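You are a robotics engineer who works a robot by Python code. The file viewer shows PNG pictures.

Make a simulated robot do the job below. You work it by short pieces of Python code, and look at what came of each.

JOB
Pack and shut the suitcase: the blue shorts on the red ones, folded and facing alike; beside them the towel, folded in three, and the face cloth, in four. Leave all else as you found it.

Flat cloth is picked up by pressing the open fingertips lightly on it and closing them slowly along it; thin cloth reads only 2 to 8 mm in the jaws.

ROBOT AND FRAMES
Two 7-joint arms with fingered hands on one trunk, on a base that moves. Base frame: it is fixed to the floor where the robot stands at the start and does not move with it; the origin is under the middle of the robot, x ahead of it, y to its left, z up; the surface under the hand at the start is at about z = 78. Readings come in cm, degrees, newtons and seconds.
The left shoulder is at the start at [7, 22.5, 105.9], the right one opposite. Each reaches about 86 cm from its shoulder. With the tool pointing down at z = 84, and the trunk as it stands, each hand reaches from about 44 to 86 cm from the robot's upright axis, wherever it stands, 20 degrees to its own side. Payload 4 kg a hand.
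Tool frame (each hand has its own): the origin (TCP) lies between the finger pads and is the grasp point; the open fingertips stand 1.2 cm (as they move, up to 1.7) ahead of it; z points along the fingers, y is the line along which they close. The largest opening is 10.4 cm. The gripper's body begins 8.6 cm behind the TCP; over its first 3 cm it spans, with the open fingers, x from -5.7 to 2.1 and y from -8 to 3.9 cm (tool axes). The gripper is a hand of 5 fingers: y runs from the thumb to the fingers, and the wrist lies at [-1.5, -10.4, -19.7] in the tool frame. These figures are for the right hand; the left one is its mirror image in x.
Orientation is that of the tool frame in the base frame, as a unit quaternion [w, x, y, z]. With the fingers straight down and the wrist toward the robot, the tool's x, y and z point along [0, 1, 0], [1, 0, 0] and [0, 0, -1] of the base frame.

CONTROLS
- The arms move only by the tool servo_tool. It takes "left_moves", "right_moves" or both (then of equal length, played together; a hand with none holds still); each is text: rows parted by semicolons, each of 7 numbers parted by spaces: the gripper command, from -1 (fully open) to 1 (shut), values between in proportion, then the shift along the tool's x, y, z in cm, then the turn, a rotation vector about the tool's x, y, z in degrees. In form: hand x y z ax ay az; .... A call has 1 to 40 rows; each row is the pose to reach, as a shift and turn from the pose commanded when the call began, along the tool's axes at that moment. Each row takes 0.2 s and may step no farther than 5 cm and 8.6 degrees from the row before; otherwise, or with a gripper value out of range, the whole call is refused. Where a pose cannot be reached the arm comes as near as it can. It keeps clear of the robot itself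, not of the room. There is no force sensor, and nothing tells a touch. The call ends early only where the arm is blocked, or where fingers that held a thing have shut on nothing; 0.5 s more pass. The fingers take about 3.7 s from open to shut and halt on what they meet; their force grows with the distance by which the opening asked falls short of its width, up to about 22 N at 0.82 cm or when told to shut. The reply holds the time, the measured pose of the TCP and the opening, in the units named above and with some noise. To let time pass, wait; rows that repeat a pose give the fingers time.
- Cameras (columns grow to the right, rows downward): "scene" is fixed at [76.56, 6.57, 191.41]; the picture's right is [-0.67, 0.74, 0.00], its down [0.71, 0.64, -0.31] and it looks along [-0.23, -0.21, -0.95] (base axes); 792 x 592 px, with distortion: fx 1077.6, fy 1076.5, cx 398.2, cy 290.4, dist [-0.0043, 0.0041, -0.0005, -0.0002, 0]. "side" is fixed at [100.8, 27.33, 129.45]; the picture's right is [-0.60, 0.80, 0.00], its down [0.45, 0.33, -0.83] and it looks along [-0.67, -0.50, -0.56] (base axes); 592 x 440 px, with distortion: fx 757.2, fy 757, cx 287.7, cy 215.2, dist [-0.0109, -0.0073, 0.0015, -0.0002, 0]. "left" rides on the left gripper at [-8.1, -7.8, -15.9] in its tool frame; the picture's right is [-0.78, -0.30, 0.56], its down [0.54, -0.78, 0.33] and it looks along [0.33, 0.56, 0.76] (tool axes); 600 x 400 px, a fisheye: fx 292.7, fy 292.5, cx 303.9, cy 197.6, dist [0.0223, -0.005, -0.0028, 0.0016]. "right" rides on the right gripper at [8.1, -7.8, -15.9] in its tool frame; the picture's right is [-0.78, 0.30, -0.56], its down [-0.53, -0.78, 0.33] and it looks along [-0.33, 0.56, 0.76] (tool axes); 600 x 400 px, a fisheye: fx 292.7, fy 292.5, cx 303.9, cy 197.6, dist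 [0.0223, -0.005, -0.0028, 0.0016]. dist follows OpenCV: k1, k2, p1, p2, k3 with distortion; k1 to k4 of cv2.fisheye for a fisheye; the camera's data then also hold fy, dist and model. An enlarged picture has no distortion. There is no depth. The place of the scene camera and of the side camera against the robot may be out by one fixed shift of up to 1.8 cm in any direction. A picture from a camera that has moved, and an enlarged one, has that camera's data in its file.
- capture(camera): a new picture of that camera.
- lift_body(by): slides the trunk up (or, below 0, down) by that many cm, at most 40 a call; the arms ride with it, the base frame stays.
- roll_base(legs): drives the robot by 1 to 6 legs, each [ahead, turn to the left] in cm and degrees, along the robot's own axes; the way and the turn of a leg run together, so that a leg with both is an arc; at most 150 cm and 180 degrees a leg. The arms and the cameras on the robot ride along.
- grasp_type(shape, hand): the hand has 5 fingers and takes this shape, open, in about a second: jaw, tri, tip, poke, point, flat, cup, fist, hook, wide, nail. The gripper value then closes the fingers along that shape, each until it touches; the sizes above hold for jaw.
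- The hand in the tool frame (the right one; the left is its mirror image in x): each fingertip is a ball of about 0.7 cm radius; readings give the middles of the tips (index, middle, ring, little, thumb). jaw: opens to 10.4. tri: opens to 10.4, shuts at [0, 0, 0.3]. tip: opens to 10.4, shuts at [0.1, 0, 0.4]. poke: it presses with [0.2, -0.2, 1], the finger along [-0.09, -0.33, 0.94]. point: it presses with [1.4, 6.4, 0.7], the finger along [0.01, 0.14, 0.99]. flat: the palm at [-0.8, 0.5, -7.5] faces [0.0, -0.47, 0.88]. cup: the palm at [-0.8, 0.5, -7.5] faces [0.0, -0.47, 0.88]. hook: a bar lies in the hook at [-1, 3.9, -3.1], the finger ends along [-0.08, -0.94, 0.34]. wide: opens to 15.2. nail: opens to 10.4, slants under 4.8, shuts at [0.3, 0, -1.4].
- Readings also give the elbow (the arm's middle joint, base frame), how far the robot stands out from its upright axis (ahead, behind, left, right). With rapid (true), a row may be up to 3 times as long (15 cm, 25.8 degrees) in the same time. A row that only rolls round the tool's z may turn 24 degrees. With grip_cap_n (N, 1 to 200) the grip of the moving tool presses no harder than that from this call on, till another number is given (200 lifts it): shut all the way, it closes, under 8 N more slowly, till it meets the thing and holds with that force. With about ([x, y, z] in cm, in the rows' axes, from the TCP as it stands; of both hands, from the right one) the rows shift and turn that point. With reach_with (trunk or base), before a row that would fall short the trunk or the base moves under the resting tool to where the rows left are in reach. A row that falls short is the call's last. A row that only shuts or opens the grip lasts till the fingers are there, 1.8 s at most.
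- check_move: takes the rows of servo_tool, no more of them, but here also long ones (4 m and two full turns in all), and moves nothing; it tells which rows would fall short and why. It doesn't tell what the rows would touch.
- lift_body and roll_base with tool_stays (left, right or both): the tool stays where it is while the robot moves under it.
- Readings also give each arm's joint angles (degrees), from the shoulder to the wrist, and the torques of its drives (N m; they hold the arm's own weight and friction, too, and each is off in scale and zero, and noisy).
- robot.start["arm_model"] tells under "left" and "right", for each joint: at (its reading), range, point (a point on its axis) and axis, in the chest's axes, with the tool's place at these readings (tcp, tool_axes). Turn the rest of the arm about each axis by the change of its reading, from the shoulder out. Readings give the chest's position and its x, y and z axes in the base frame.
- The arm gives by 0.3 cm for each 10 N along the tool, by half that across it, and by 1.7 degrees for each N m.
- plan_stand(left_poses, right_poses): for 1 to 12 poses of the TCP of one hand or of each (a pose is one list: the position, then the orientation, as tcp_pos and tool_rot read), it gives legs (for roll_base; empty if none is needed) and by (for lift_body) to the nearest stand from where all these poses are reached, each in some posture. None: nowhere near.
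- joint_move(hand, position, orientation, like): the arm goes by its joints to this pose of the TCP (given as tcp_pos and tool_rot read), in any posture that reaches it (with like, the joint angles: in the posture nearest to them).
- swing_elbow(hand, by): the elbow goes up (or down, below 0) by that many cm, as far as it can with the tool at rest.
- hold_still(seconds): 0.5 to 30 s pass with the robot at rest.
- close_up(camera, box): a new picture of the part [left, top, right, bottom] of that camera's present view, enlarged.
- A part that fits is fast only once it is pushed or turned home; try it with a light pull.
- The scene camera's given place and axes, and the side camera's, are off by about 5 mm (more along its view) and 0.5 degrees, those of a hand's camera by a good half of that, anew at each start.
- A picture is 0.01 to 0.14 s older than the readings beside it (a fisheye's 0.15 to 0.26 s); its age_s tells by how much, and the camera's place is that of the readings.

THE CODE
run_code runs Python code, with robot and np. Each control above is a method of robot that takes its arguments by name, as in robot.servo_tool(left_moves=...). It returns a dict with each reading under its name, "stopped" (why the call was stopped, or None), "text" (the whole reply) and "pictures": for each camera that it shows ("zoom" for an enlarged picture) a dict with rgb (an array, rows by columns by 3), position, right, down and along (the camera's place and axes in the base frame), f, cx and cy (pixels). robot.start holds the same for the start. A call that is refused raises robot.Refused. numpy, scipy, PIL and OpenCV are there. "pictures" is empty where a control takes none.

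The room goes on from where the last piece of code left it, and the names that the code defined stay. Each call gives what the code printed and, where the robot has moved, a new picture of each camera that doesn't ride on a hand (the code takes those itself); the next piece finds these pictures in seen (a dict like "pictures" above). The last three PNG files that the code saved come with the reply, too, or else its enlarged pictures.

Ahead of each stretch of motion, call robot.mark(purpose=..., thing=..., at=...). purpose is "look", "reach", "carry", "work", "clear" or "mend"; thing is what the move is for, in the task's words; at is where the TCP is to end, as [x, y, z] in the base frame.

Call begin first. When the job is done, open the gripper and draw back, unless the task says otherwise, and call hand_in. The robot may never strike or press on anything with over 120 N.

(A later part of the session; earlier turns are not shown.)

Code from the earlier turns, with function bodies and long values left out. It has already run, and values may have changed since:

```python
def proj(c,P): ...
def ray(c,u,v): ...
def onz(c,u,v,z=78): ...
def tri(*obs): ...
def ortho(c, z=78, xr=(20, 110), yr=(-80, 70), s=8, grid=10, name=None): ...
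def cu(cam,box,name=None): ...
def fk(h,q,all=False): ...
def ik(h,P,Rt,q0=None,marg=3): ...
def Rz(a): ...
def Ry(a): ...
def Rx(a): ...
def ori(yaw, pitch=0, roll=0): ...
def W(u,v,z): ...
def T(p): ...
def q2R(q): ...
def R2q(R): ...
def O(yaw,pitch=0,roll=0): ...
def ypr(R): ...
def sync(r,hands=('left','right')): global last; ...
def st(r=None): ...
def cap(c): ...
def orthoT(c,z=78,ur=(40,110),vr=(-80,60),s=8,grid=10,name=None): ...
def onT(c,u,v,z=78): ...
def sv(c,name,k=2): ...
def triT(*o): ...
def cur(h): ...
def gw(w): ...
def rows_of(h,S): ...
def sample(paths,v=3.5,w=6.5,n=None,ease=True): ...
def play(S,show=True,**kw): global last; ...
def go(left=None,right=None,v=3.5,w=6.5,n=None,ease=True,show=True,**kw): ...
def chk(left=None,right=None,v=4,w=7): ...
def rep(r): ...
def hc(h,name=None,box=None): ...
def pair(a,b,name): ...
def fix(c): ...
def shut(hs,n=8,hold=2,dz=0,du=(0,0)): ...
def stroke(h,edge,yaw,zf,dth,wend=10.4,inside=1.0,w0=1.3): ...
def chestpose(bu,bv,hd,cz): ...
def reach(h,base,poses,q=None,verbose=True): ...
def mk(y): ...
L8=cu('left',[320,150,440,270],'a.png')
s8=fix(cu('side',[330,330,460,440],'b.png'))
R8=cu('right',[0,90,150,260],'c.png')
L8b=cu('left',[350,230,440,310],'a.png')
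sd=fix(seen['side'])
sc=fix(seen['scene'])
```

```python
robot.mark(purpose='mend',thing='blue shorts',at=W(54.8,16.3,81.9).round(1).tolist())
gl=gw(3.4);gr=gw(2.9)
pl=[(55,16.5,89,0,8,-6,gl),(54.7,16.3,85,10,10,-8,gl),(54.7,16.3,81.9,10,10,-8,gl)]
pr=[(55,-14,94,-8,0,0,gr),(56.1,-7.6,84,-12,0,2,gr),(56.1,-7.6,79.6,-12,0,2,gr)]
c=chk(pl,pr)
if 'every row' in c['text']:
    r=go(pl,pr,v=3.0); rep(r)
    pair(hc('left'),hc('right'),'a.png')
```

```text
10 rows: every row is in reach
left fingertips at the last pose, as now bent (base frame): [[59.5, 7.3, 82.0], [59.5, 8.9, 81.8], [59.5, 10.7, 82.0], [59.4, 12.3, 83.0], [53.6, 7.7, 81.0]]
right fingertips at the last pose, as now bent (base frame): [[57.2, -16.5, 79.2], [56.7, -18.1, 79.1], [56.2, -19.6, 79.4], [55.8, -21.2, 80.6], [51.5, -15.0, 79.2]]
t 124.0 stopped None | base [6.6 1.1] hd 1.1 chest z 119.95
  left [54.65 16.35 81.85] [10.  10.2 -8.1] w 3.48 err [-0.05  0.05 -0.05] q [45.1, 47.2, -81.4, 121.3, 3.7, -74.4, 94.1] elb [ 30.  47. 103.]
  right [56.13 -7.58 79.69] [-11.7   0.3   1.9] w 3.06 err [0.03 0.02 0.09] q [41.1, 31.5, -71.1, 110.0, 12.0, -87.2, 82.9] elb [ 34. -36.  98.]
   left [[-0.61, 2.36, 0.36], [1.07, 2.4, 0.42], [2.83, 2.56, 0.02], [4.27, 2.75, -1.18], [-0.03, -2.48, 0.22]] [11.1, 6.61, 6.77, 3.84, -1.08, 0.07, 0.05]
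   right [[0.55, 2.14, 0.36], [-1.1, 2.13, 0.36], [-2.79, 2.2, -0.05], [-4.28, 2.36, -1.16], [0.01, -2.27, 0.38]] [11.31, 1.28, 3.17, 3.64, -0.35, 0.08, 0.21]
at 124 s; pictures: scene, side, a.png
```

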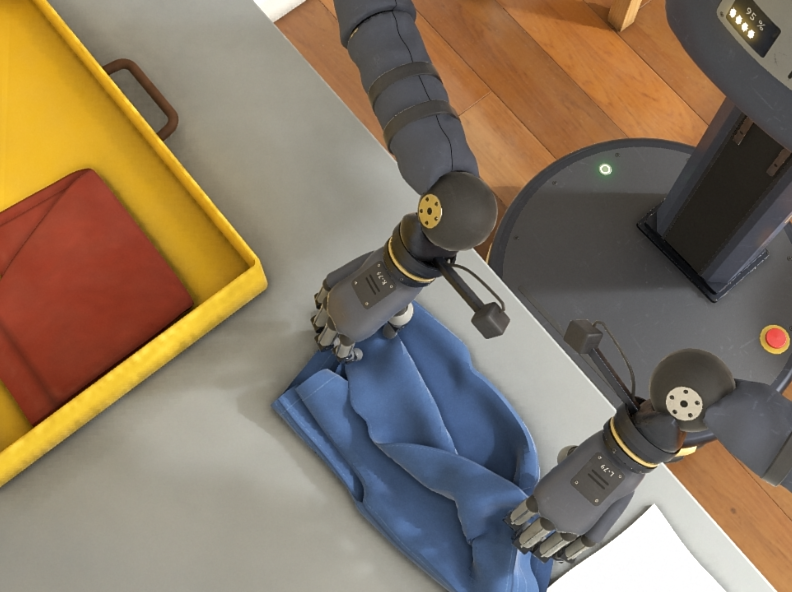

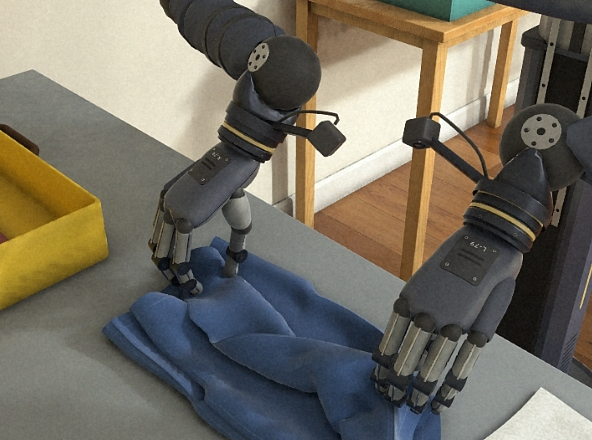

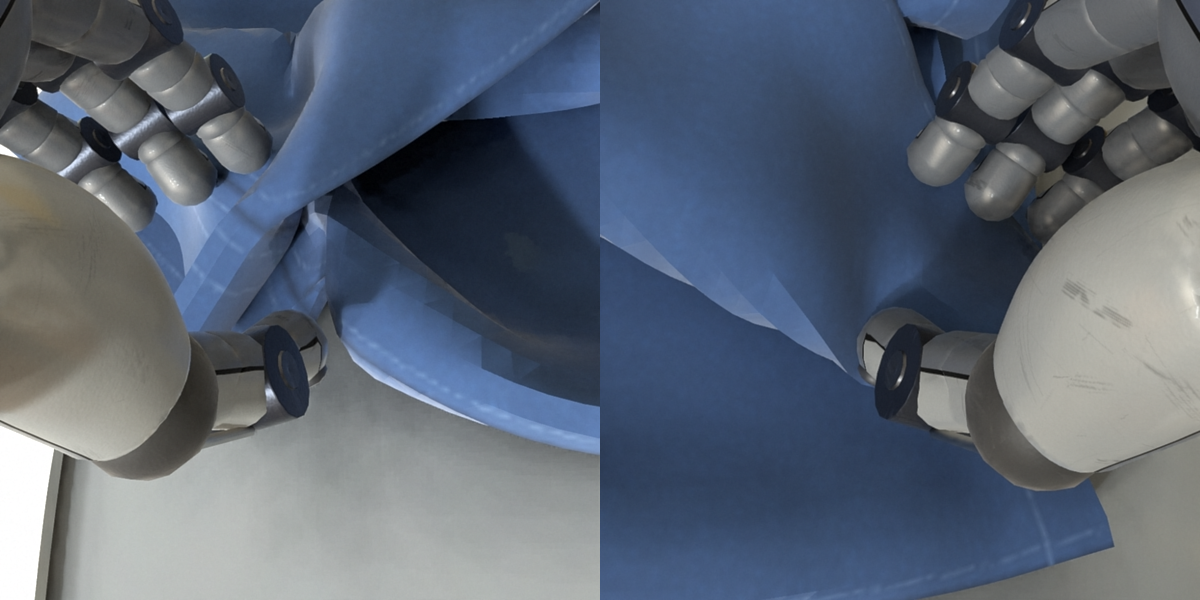

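```python
S={}
for h,dz in (('left',0),('right',-0.15)):
    c=cur(h); s=np.tile(c,(10,1)); s[:,2]+=dz; s[:,6]=np.r_[c[6],np.linspace(c[6],1,8)[1:],1,1]; S[h]=s
r=play(S); rep(r)
a=hc('left');b=hc('right');pair(a,b,'a.png')
if r['left_gripper_width']>0.03 and r['right_gripper_width']>0.03:
    r=go([(55,17,85,8,10,-6),(57,18.5,88,4,10,-3)],[(55,-8.5,84,-10,3,2),(55,-10,91,-5,8,0)],v=1.8); rep(r)
    sv(cap('left'),'b.png');sv(cap('right'),'c.png')
```

```text
t 127.1 stopped None | base [6.6 1.1] hd 1.1 chest z 119.94
  left [54.71 16.3  81.85] [ 9.8 10.2 -8.1] w 0.4 err [ 0.01  0.   -0.05] q [45.1, 47.1, -81.4, 121.2, 3.7, -74.4, 94.0] elb [ 30.  47. 103.]
  right [56.19 -7.59 79.66] [-11.7   0.4   2. ] w 0.6 err [0.09 0.01 0.21] q [41.0, 31.5, -71.1, 110.0, 11.9, -87.0, 82.9] elb [ 34. -36.  98.]
   left [[-0.43, 1.0, 0.43], [1.15, 0.77, 0.29], [2.82, 0.41, -0.03], [4.32, 0.58, -1.15], [-0.07, -0.4, 0.14]] [11.47, 6.09, 6.72, 3.82, -1.03, 0.04, 0.06]
   right [[0.52, 1.09, 0.39], [-1.13, 0.92, 0.33], [-2.73, 0.47, 0.1], [-4.3, 0.68, -1.17], [0.2, -0.24, 0.01]] [10.91, 2.07, 2.69, 2.69, 0.1, -0.19, 0.13]
t 129.7 stopped None | base [6.6 1.1] hd 1.1 chest z 120.0
  left [57.03 18.55 87.94] [ 4.  10.2 -3. ] w 0.12 err [ 0.03  0.05 -0.06] q [54.4, 51.1, -78.9, 124.1, 16.2, -74.8, 82.3] elb [ 31.  49. 107.]
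  right [ 55.   -10.02  90.92] [-5.3  7.9 -0.1] w 0.04 err [-0.   -0.02 -0.08] q [47.6, 38.4, -67.0, 127.6, 15.4, -96.6, 76.4] elb [ 35. -40. 102.]
   left [[-0.21, 1.09, 0.47], [1.07, 0.5, 0.22], [2.78, 0.23, 0.13], [4.19, 0.45, -1.18], [-0.15, -0.19, 0.07]] [11.84, 5.62, 7.38, 2.47, -1.09, 0.2, 0.05]
   right [[0.58, 1.21, 0.51], [-1.13, 0.47, 0.28], [-2.68, 0.18, 0.1], [-4.3, 0.42, -1.18], [0.26, -0.13, 0.09]] [13.96, 2.9, 4.46, 3.06, -1.23, 0.07, 0.18]
at 130 s; pictures: scene, side, a.png, b.png, c.png
```

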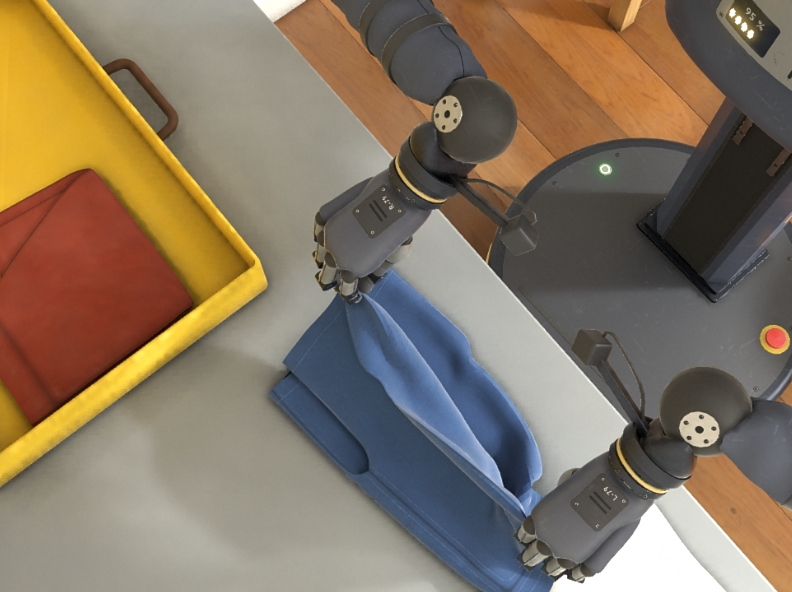

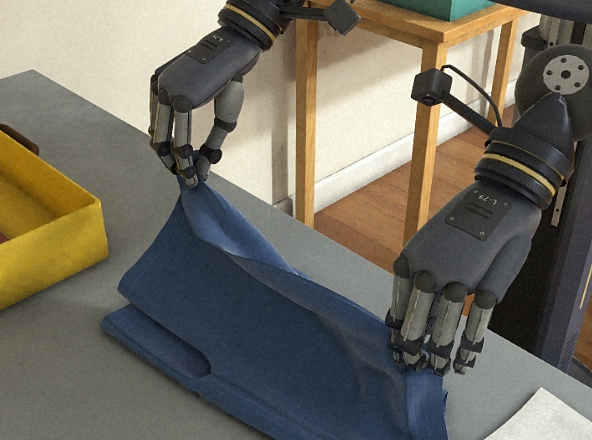

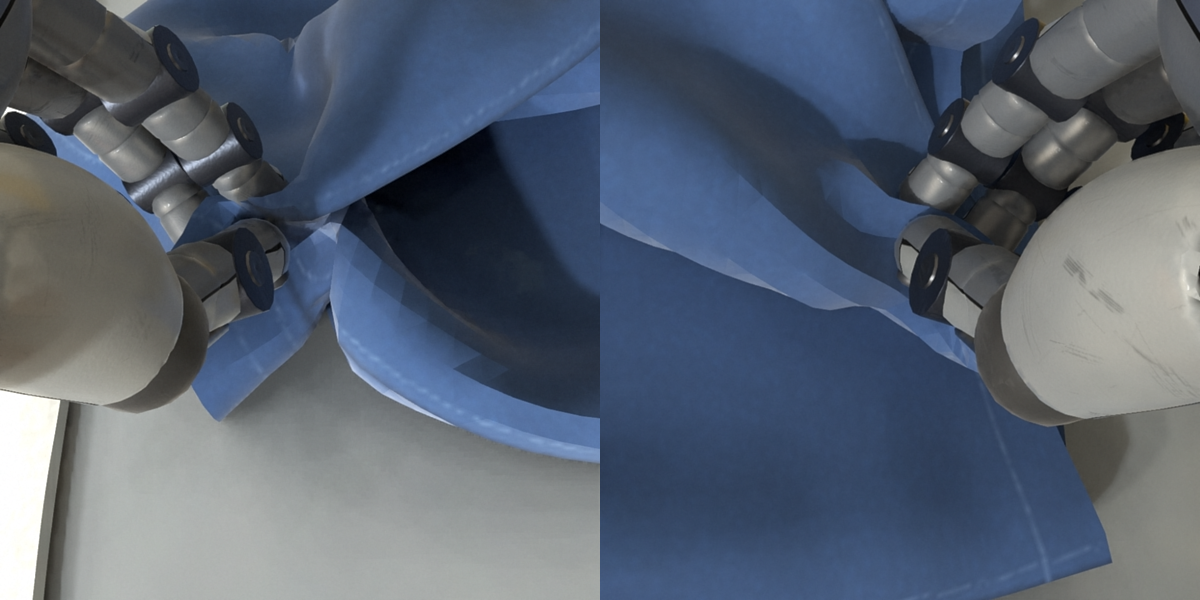

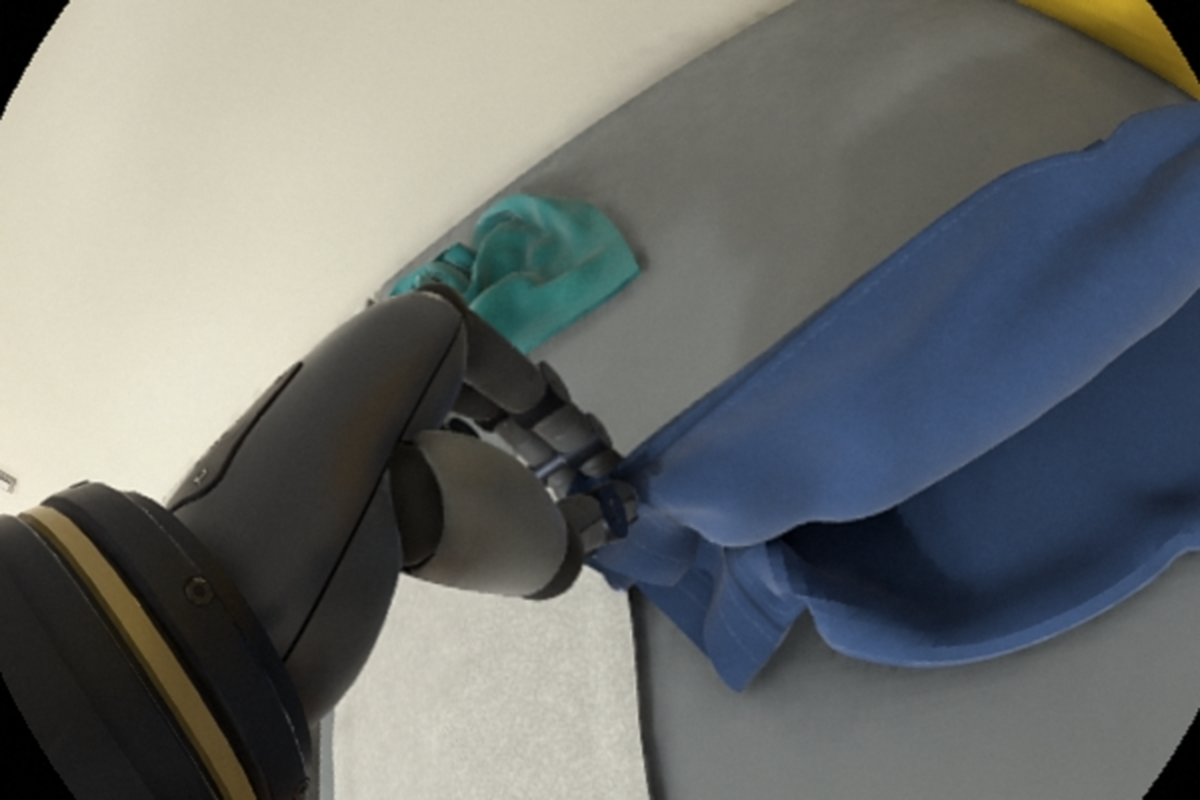

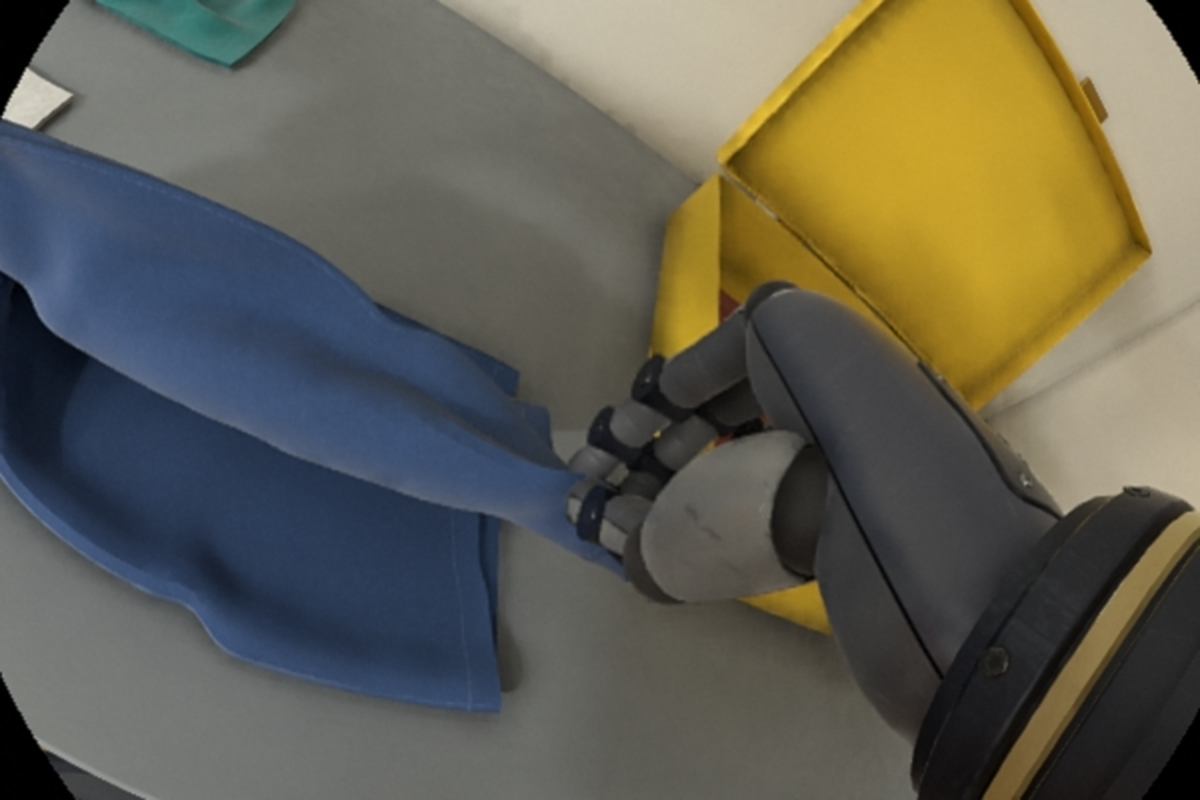

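```python
robot.mark(purpose='mend',thing='blue shorts',at=W(82.5,15.3,81).round(1).tolist())
r=go([(63,16.8,91.5,0,10,0)],[(62,-11.5,98.3,0,10,0)],v=2.0,show=False)
r=robot.roll_base(legs=[[13,-1]]); sync(r)
r=robot.lift_body(by=-4); sync(r); st()
pl=[(81,15.6,87.5,0,16,0),(86,15.3,86,0,22,0)]
pr=[(86,-12.8,92,0,16,0),(93.5,-13.2,86.5,0,22,0)]
c=chk(pl,pr)
if 'every row' in c['text']:
    r=go(pl,pr,v=2.2); rep(r)
sv(cap('left'),'b.png');sv(cap('right'),'c.png')
```

```text
t 135.1 stopped None | base [19.2  1.4] hd -0.3 chest z 115.8
  left [75.73 15.91 87.47] [-0.7  9.9  0. ] w 0.12 err [0. 0. 0.] q [63.6, 44.4, -78.1, 114.3, 25.8, -74.3, 73.0] elb [ 49.  46. 105.]
  right [ 74.19 -12.39  94.21] [-0.9 10.1  0. ] w 0.02 err [0. 0. 0.] q [58.3, 40.2, -60.5, 120.1, 28.4, -89.5, 64.8] elb [ 49. -41. 103.]
6 rows: every row is in reach
left fingertips at the last pose, as now bent (base frame): [[88.5, 1.7, 85.9], [88.0, 3.1, 86.0], [88.0, 4.8, 86.0], [87.9, 6.3, 87.2], [87.2, 2.0, 85.8]]
right fingertips at the last pose, as now bent (base frame): [[91.8, -26.8, 86.5], [90.9, -28.3, 86.4], [90.3, -29.9, 86.5], [89.6, -31.3, 87.7], [90.4, -26.9, 86.4]]
t 138.4 stopped None | base [19.2  1.4] hd -0.3 chest z 115.94
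  left [86.02 15.29 85.98] [-0.2 21.9 -0.2] w 0.12 err [ 0.02 -0.01 -0.02] q [61.6, 36.3, -78.2, 95.0, 11.2, -60.0, 74.8] elb [ 51.  42. 103.]
  right [ 93.55 -13.12  86.44] [ 0.2 22.1  0. ] w 0.02 err [ 0.05  0.08 -0.06] q [57.5, 26.0, -62.9, 75.5, 13.0, -51.9, 57.2] elb [ 52. -34. 100.]
   left [[-0.21, 1.09, 0.47], [1.07, 0.5, 0.22], [2.78, 0.23, 0.13], [4.19, 0.45, -1.18], [-0.15, -0.19, 0.07]] [16.25, 4.97, 8.51, 2.5, -1.24, 0.09, 0.06]
   right [[0.58, 1.21, 0.51], [-1.13, 0.47, 0.28], [-2.68, 0.18, 0.1], [-4.13, 0.3, -1.2], [0.26, -0.13, 0.09]] [20.66, 1.76, 5.35, 3.07, -1.17, 0.42, 0.17]
at 139 s; pictures: scene, side, b.png, c.png
```

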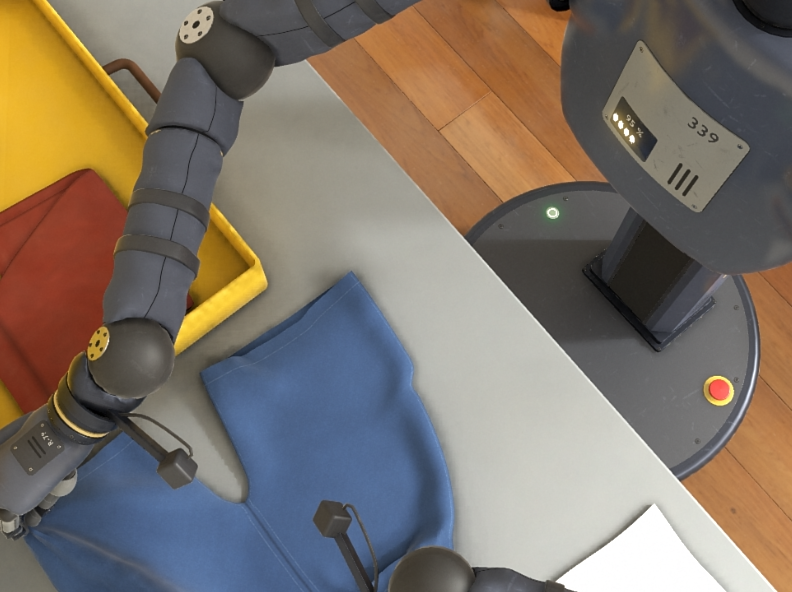

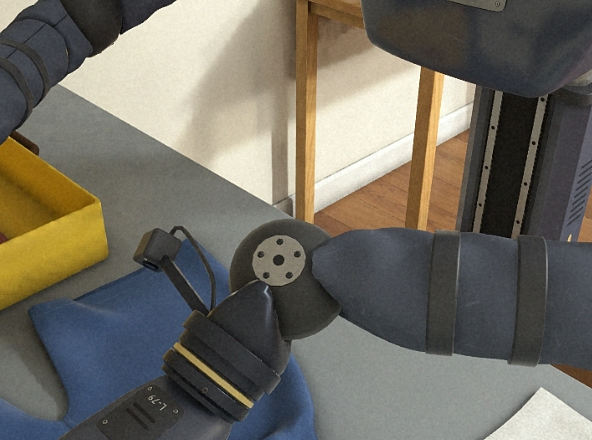

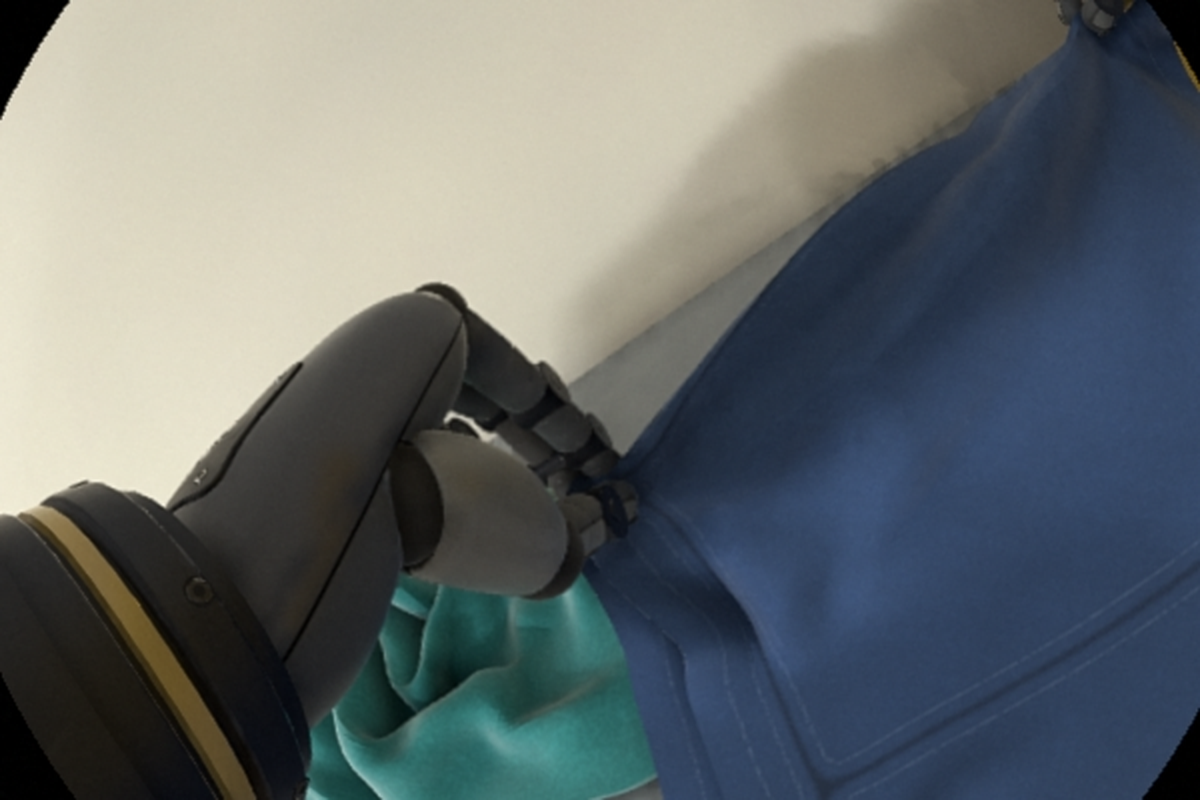

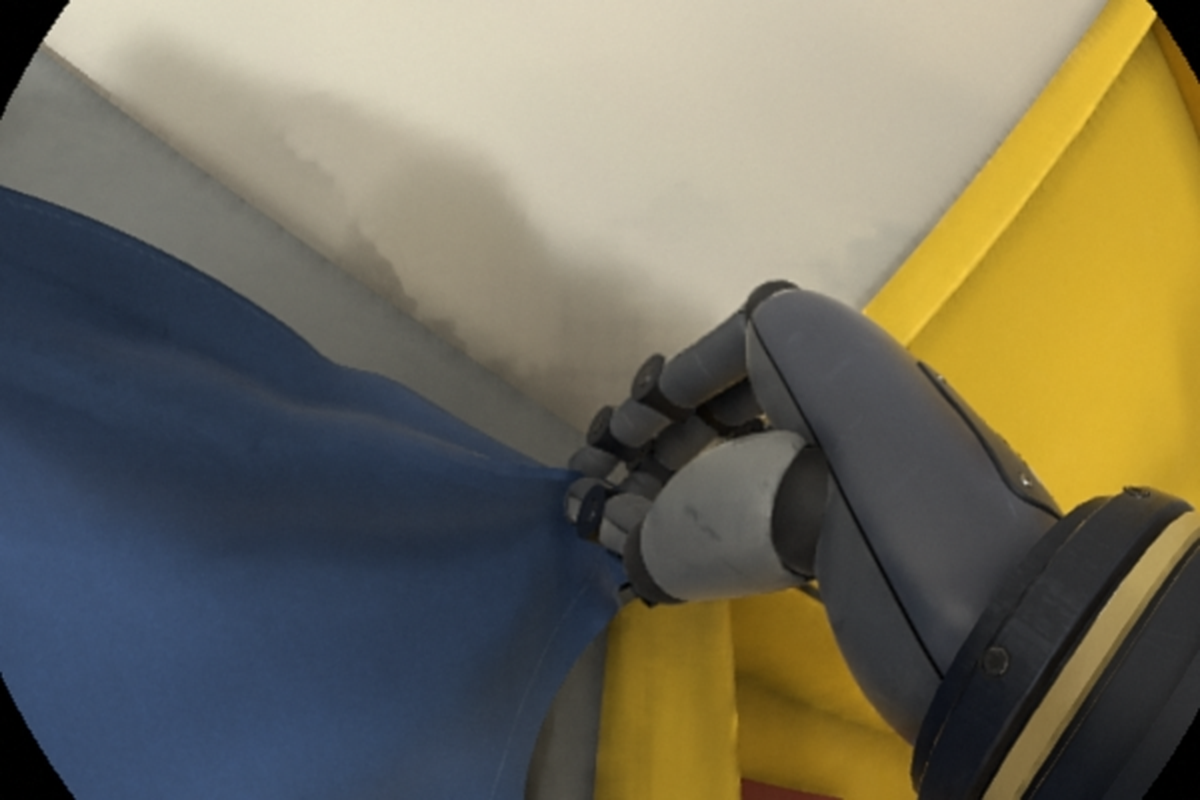

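```python
sc=fix(seen['scene']); L9=cap('left')
print('crotch',onT(sc,245,502,79),triT((sc,245,502),(fix(seen['side']),65,421)),'seamT',onT(L9,830/2,792/2,80))
z=fix(cu('scene',[0,250,480,592])); orthoT(z,z=79,ur=(50,100),vr=(-22,22),s=18,grid=5,name='a.png')
zl=cu('left',[280,0,600,400]); orthoT(zl,z=80,ur=(65,105),vr=(-22,28),s=18,grid=5,name='b.png');
```

```text
crotch [77.14 -2.56 79.  ] (array([77.12, -2.6 , 78.62]), array([0.04, 0.04])) seamT [76.4  12.99 80.  ]
at 139 s; pictures: a.png, b.png
```

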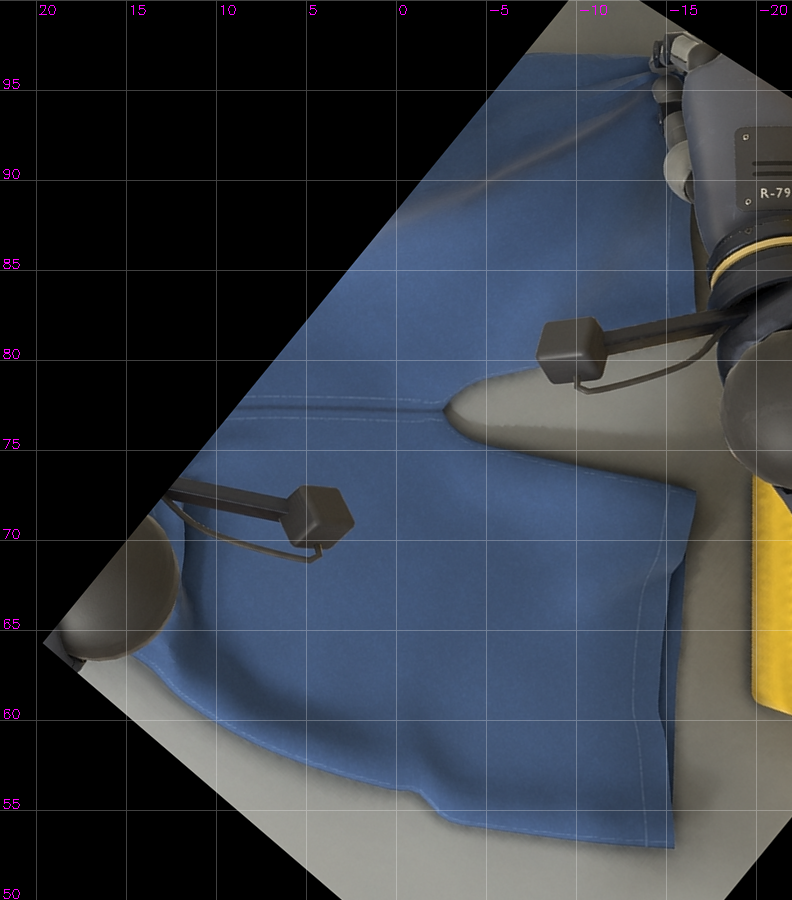

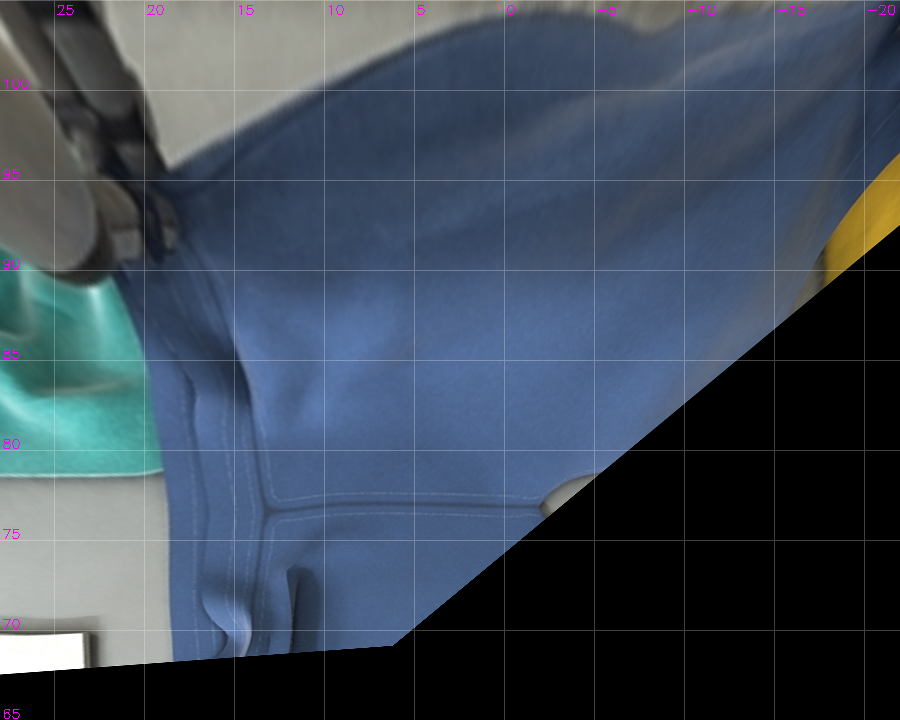

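```python
pl=[(88.0,15.2,83,0,14,0),(89.2,15.0,80.0,0,5,0),(90.6,15.0,79.8,0,3,0,gw(2.2)),(91.5,15.0,82,0,3,0,gw(3.2))]
pr=[(95.6,-13.1,83,0,16,0),(96.8,-13.1,79.9,0,8,0),(97.6,-13.1,79.8,0,6,0,gw(2.6)),(97.4,-13.0,82,0,6,0,gw(3.6))]
c=chk(pl,pr)
if 'every row' in c['text']:
    r=go(pl,pr,v=1.3)
    robot.mark(purpose='reach',thing='blue shorts',at=W(55,-12,80).round(1).tolist())
    r=go([(86,15,88,0,0,0,gw(3.6)),(78,14,93,0,0,0,gw(3.6))],[(88,-12.5,89,0,0,0,gw(3.6)),(70,-13,95,0,0,0,gw(3.6))],v=3.5,show=False)
    r=robot.roll_base(legs=[[-14,0]]); sync(r); st()
z=fix(cu('scene',[0,250,540,592])); orthoT(z,z=79,ur=(48,104),vr=(-22,24),s=16,grid=5,name='a.png')
zl=cu('left',[280,0,600,400]); orthoT(zl,z=79.3,ur=(48,104),vr=(-22,28),s=16,grid=5,name='b.png');
zr=cu('right',[0,0,320,400]); orthoT(zr,z=79.3,ur=(48,104),vr=(-22,28),s=16,grid=5,name='c.png');
```

```text
9 rows: every row is in reach
left fingertips at the last pose, as now bent (base frame): [[93.8, 0.6, 81.5], [93.4, 2.0, 81.8], [93.4, 3.7, 81.9], [93.7, 5.1, 83.2], [92.5, 0.9, 81.9]]
right fingertips at the last pose, as now bent (base frame): [[95.7, -27.2, 81.6], [94.7, -28.7, 81.8], [94.1, -30.3, 81.9], [93.9, -31.7, 83.2], [94.3, -27.2, 81.9]]
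t 141.9 stopped None | base [19.2  1.4] hd -0.3 chest z 115.93
  left [91.56 14.98 81.97] [0.  3.1 0.1] w 3.04 err [ 0.06 -0.02 -0.03] q [69.0, 22.7, -79.0, 63.6, 41.1, -55.1, 51.3] elb [ 55.  35. 105.]
  right [ 97.44 -13.03  81.96] [-0.1  6.3  0.2] w 3.52 err [ 0.04 -0.03 -0.04] q [65.9, 11.8, -62.3, 41.8, 35.1, -48.2, 34.9] elb [ 56. -26. 104.]
t 146.7 stopped None | base [4.6 1.5] hd -0.1 chest z 115.87
  left [63.89 13.96 92.89] [-0.1  0.2  0. ] w 3.46 err [0. 0. 0.] q [74.4, 37.5, -75.6, 104.3, 45.6, -81.2, 65.0] elb [ 38.  42. 109.]
  right [ 55.88 -13.01  94.93] [-0.3  0.1  0.3] w 3.52 err [0. 0. 0.] q [62.1, 42.3, -59.8, 122.8, 42.4, -95.5, 65.4] elb [ 35. -42. 105.]
at 147 s; pictures: scene, side, a.png, b.png, c.png
```

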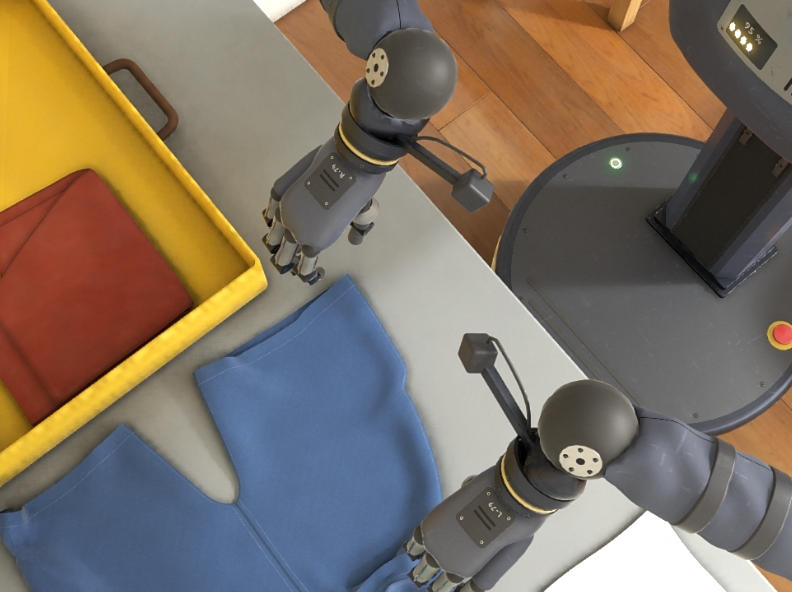

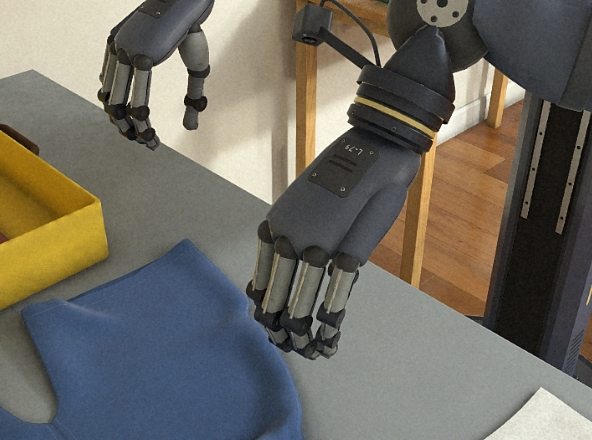

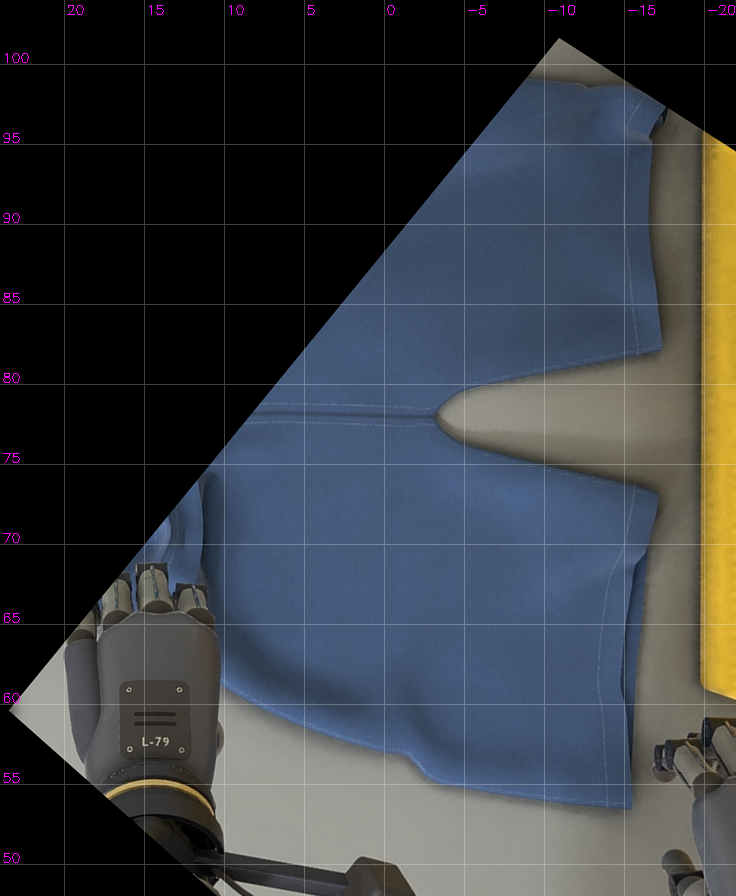

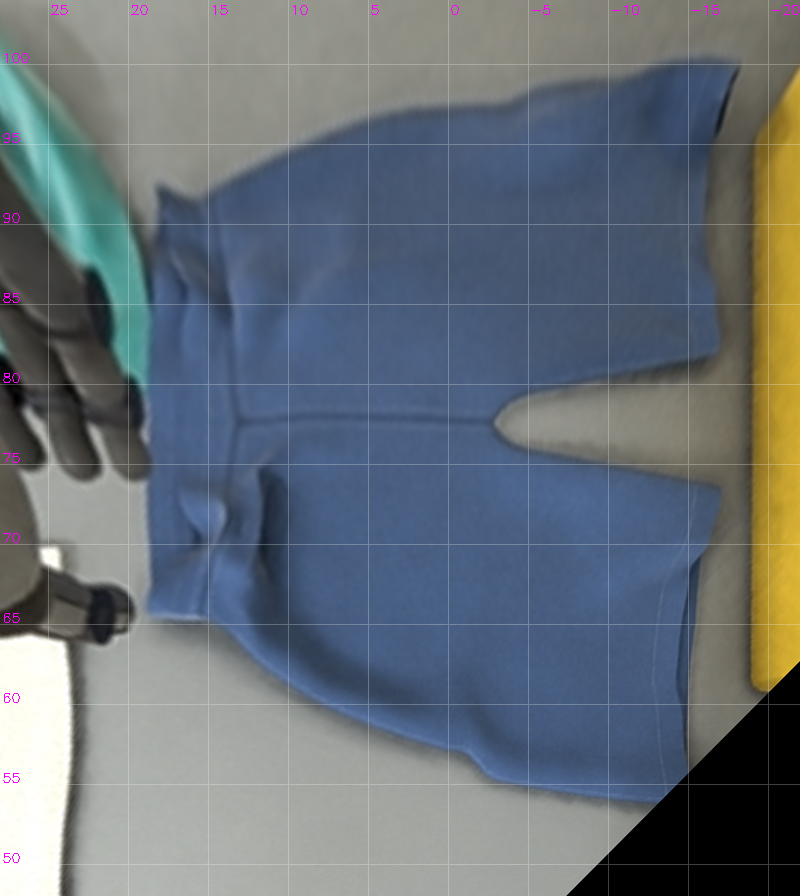

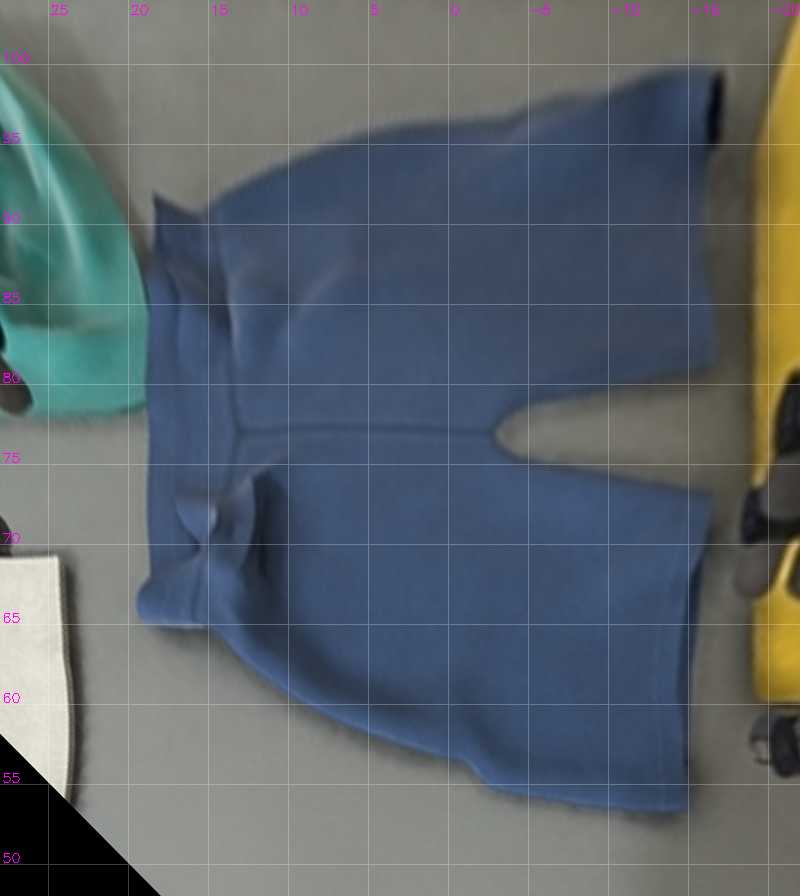

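```python
robot.mark(purpose='reach',thing='blue shorts',at=W(62.8,10.1,79).round(1).tolist())
g=gw(2.9)
pl=[(62.8,10.3,84,-26,5,0,g),(62.8,10.1,79.0,-28,5,0,g)]
pr=[(55.4,-11.4,84,2,5,0,g),(55.4,-11.2,79.0,3,5,0,g)]
c=chk(pl,pr)
if 'every row' in c['text']:
    r=go(pl,pr,v=2.6); rep(r)
    pair(hc('left'),hc('right'),'a.png')
    r=shut(['left','right'],7,2); rep(r)
    pair(hc('left'),hc('right'),'b.png')
```

```text
7 rows: every row is in reach
left fingertips at the last pose, as now bent (base frame): [[65.2, -1.5, 78.9], [66.2, -0.1, 78.9], [67.3, 1.2, 79.3], [68.2, 2.4, 80.5], [61.5, 2.1, 78.5]]
right fingertips at the last pose, as now bent (base frame): [[55.6, -19.1, 78.9], [55.4, -20.8, 78.9], [55.2, -22.4, 79.3], [55.1, -23.9, 80.5], [50.4, -19.2, 78.5]]
t 149.0 stopped None | base [4.6 1.5] hd -0.1 chest z 115.91
  left [62.7  10.12 79.39] [-27.8   4.9  -0. ] w 2.98 err [-0.1   0.02  0.39] q [60.9, 38.0, -82.4, 97.5, 38.2, -48.8, 44.0] elb [ 36.  43. 103.]
  right [ 55.32 -11.17  79.33] [ 3.3  5.1 -0. ] w 3.12 err [-0.08  0.03  0.33] q [45.3, 41.7, -71.9, 116.4, 16.2, -75.3, 70.0] elb [ 31. -42.  98.]
   left [[-0.61, 2.14, 0.49], [1.15, 2.04, 0.46], [2.8, 2.28, -0.02], [4.18, 2.48, -1.2], [-0.01, -2.18, 0.19]] [13.54, 3.93, 6.14, 1.63, -0.41, 0.19, -0.04]
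   right [[0.59, 2.04, 0.36], [-1.15, 2.2, 0.4], [-2.6, 2.26, 0.03], [-4.22, 2.38, -1.09], [-0.07, -2.26, 0.31]] [12.04, 3.49, 3.61, 2.92, -0.49, 0.14, 0.14]
t 151.8 stopped None | base [4.6 1.5] hd -0.1 chest z 115.89
  left [62.76 10.09 79.24] [-27.8   5.1  -0. ] w 0.52 err [-0.04 -0.01  0.24] q [60.7, 38.0, -82.3, 97.6, 37.7, -48.7, 44.2] elb [ 36.  43. 103.]
  right [ 55.28 -11.21  79.2 ] [ 3.3  5.1 -0. ] w 0.46 err [-0.12 -0.01  0.2 ] q [45.2, 41.8, -72.0, 116.6, 16.0, -75.3, 70.2] elb [ 31. -42.  98.]
   left [[-0.81, 0.84, 0.31], [1.07, 0.84, 0.31], [2.82, 0.46, 0.13], [4.25, 0.66, -1.23], [-0.22, -0.35, 0.04]] [13.5, 5.04, 6.23, 1.99, -0.14, 0.11, 0.05]
   right [[0.61, 1.03, 0.33], [-1.12, 0.7, 0.3], [-2.69, 0.39, 0.03], [-4.31, 0.74, -1.2], [0.08, -0.28, -0.05]] [12.69, 3.48, 3.94, 2.8, -0.57, 0.04, 0.15]
at 152 s; pictures: scene, side, a.png, b.png
```

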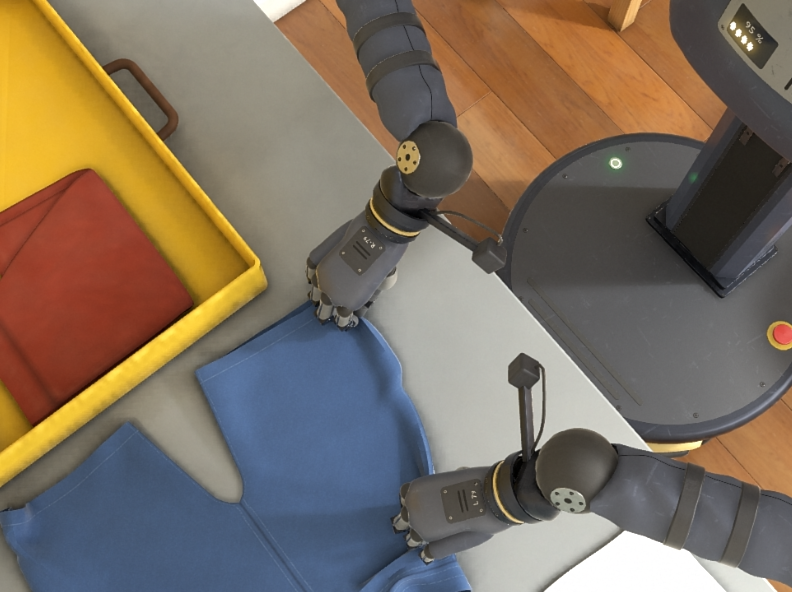

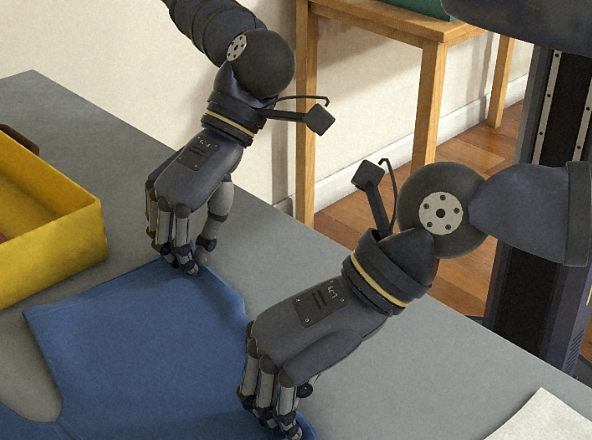

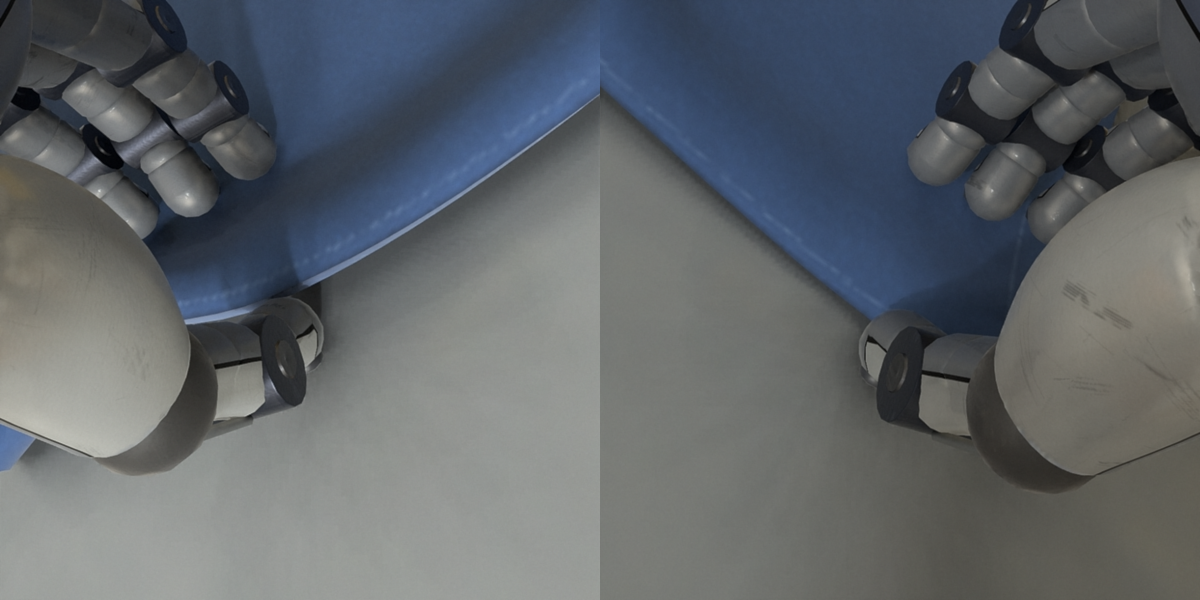

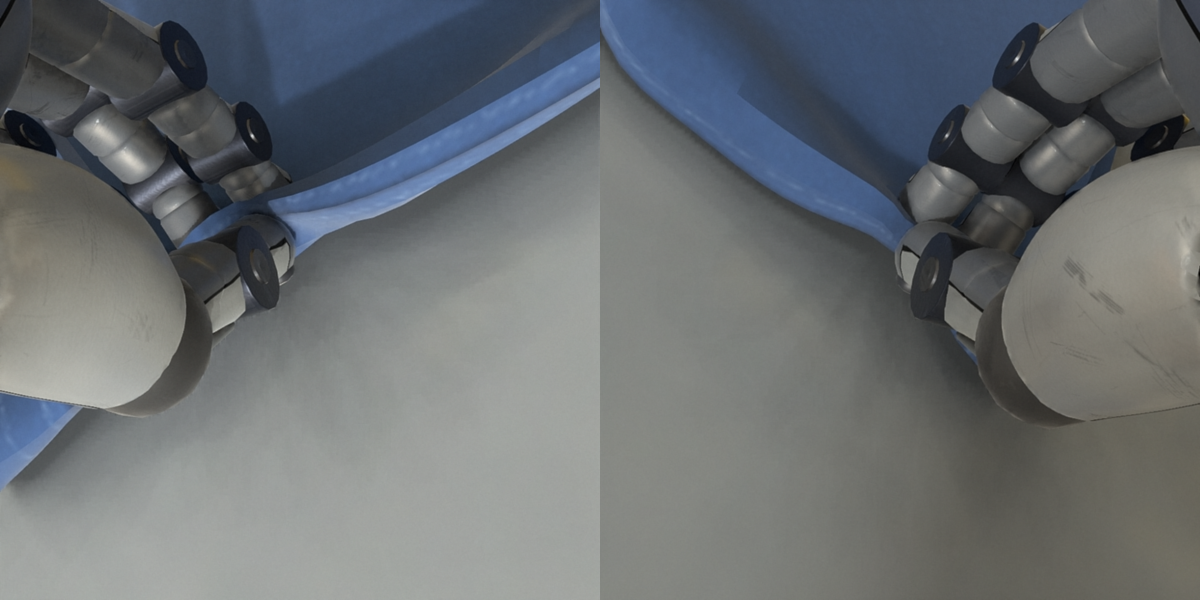

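```python
robot.mark(purpose='work',thing='blue shorts',at=W(80,10,81).round(1).tolist())
pl=[(59.5,10.1,82.0,-26,3,0),(55.5,10.2,87.0,-22,0,0),(59.5,10.0,90.3,-20,0,0)]
pr=[(52.5,-11.2,83.5,3,3,0),(49.5,-11.2,91.0,3,0,0),(56,-11.2,96.8,3,0,0)]
c=chk(pl,pr)
if 'every row' in c['text']:
    r=go(pl,pr,v=1.8); rep(r)
sv(cap('left'),'b.png');sv(cap('right'),'c.png')
z=fix(cu('scene',[0,250,540,592])); orthoT(z,z=79,ur=(48,104),vr=(-22,24),s=16,grid=5,name='a.png');
```

```text
6 rows: every row is in reach
left fingertips at the last pose, as now bent (base frame): [[60.7, 0.1, 90.0], [61.4, 1.6, 90.1], [61.9, 3.2, 90.3], [62.7, 4.3, 91.6], [59.9, 0.9, 90.4]]
right fingertips at the last pose, as now bent (base frame): [[54.6, -19.2, 96.4], [54.1, -20.7, 96.5], [53.7, -22.3, 96.8], [53.8, -23.8, 98.1], [53.3, -19.5, 96.8]]
t 155.8 stopped None | base [4.6 1.5] hd -0.1 chest z 115.92
  left [59.46 10.01 90.37] [-19.9  -0.4  -0.2] w 0.0 err [-0.04  0.01  0.07] q [70.4, 39.0, -76.4, 110.4, 48.0, -72.2, 52.1] elb [ 37.  43. 107.]
  right [ 55.96 -11.22  96.79] [ 3.1 -0.2 -0.1] w 0.48 err [-0.04 -0.02 -0.01] q [63.6, 38.8, -58.0, 121.6, 44.3, -97.8, 62.1] elb [ 36. -40. 105.]
   left [[-0.77, 0.75, 0.42], [1.11, 0.66, 0.53], [2.84, 0.1, -0.09], [4.22, 0.15, -1.16], [0.07, -0.2, 0.02]] [15.75, 3.7, 8.53, 1.58, -0.85, 0.49, 0.07]
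   right [[0.38, 1.07, 0.45], [-1.07, 0.59, 0.29], [-2.69, 0.39, 0.03], [-4.16, 0.61, -1.27], [0.07, -0.36, -0.1]] [15.99, 1.88, 5.19, 2.08, -1.01, 0.29, 0.24]
at 156 s; pictures: scene, side, b.png, c.png, a.png
```

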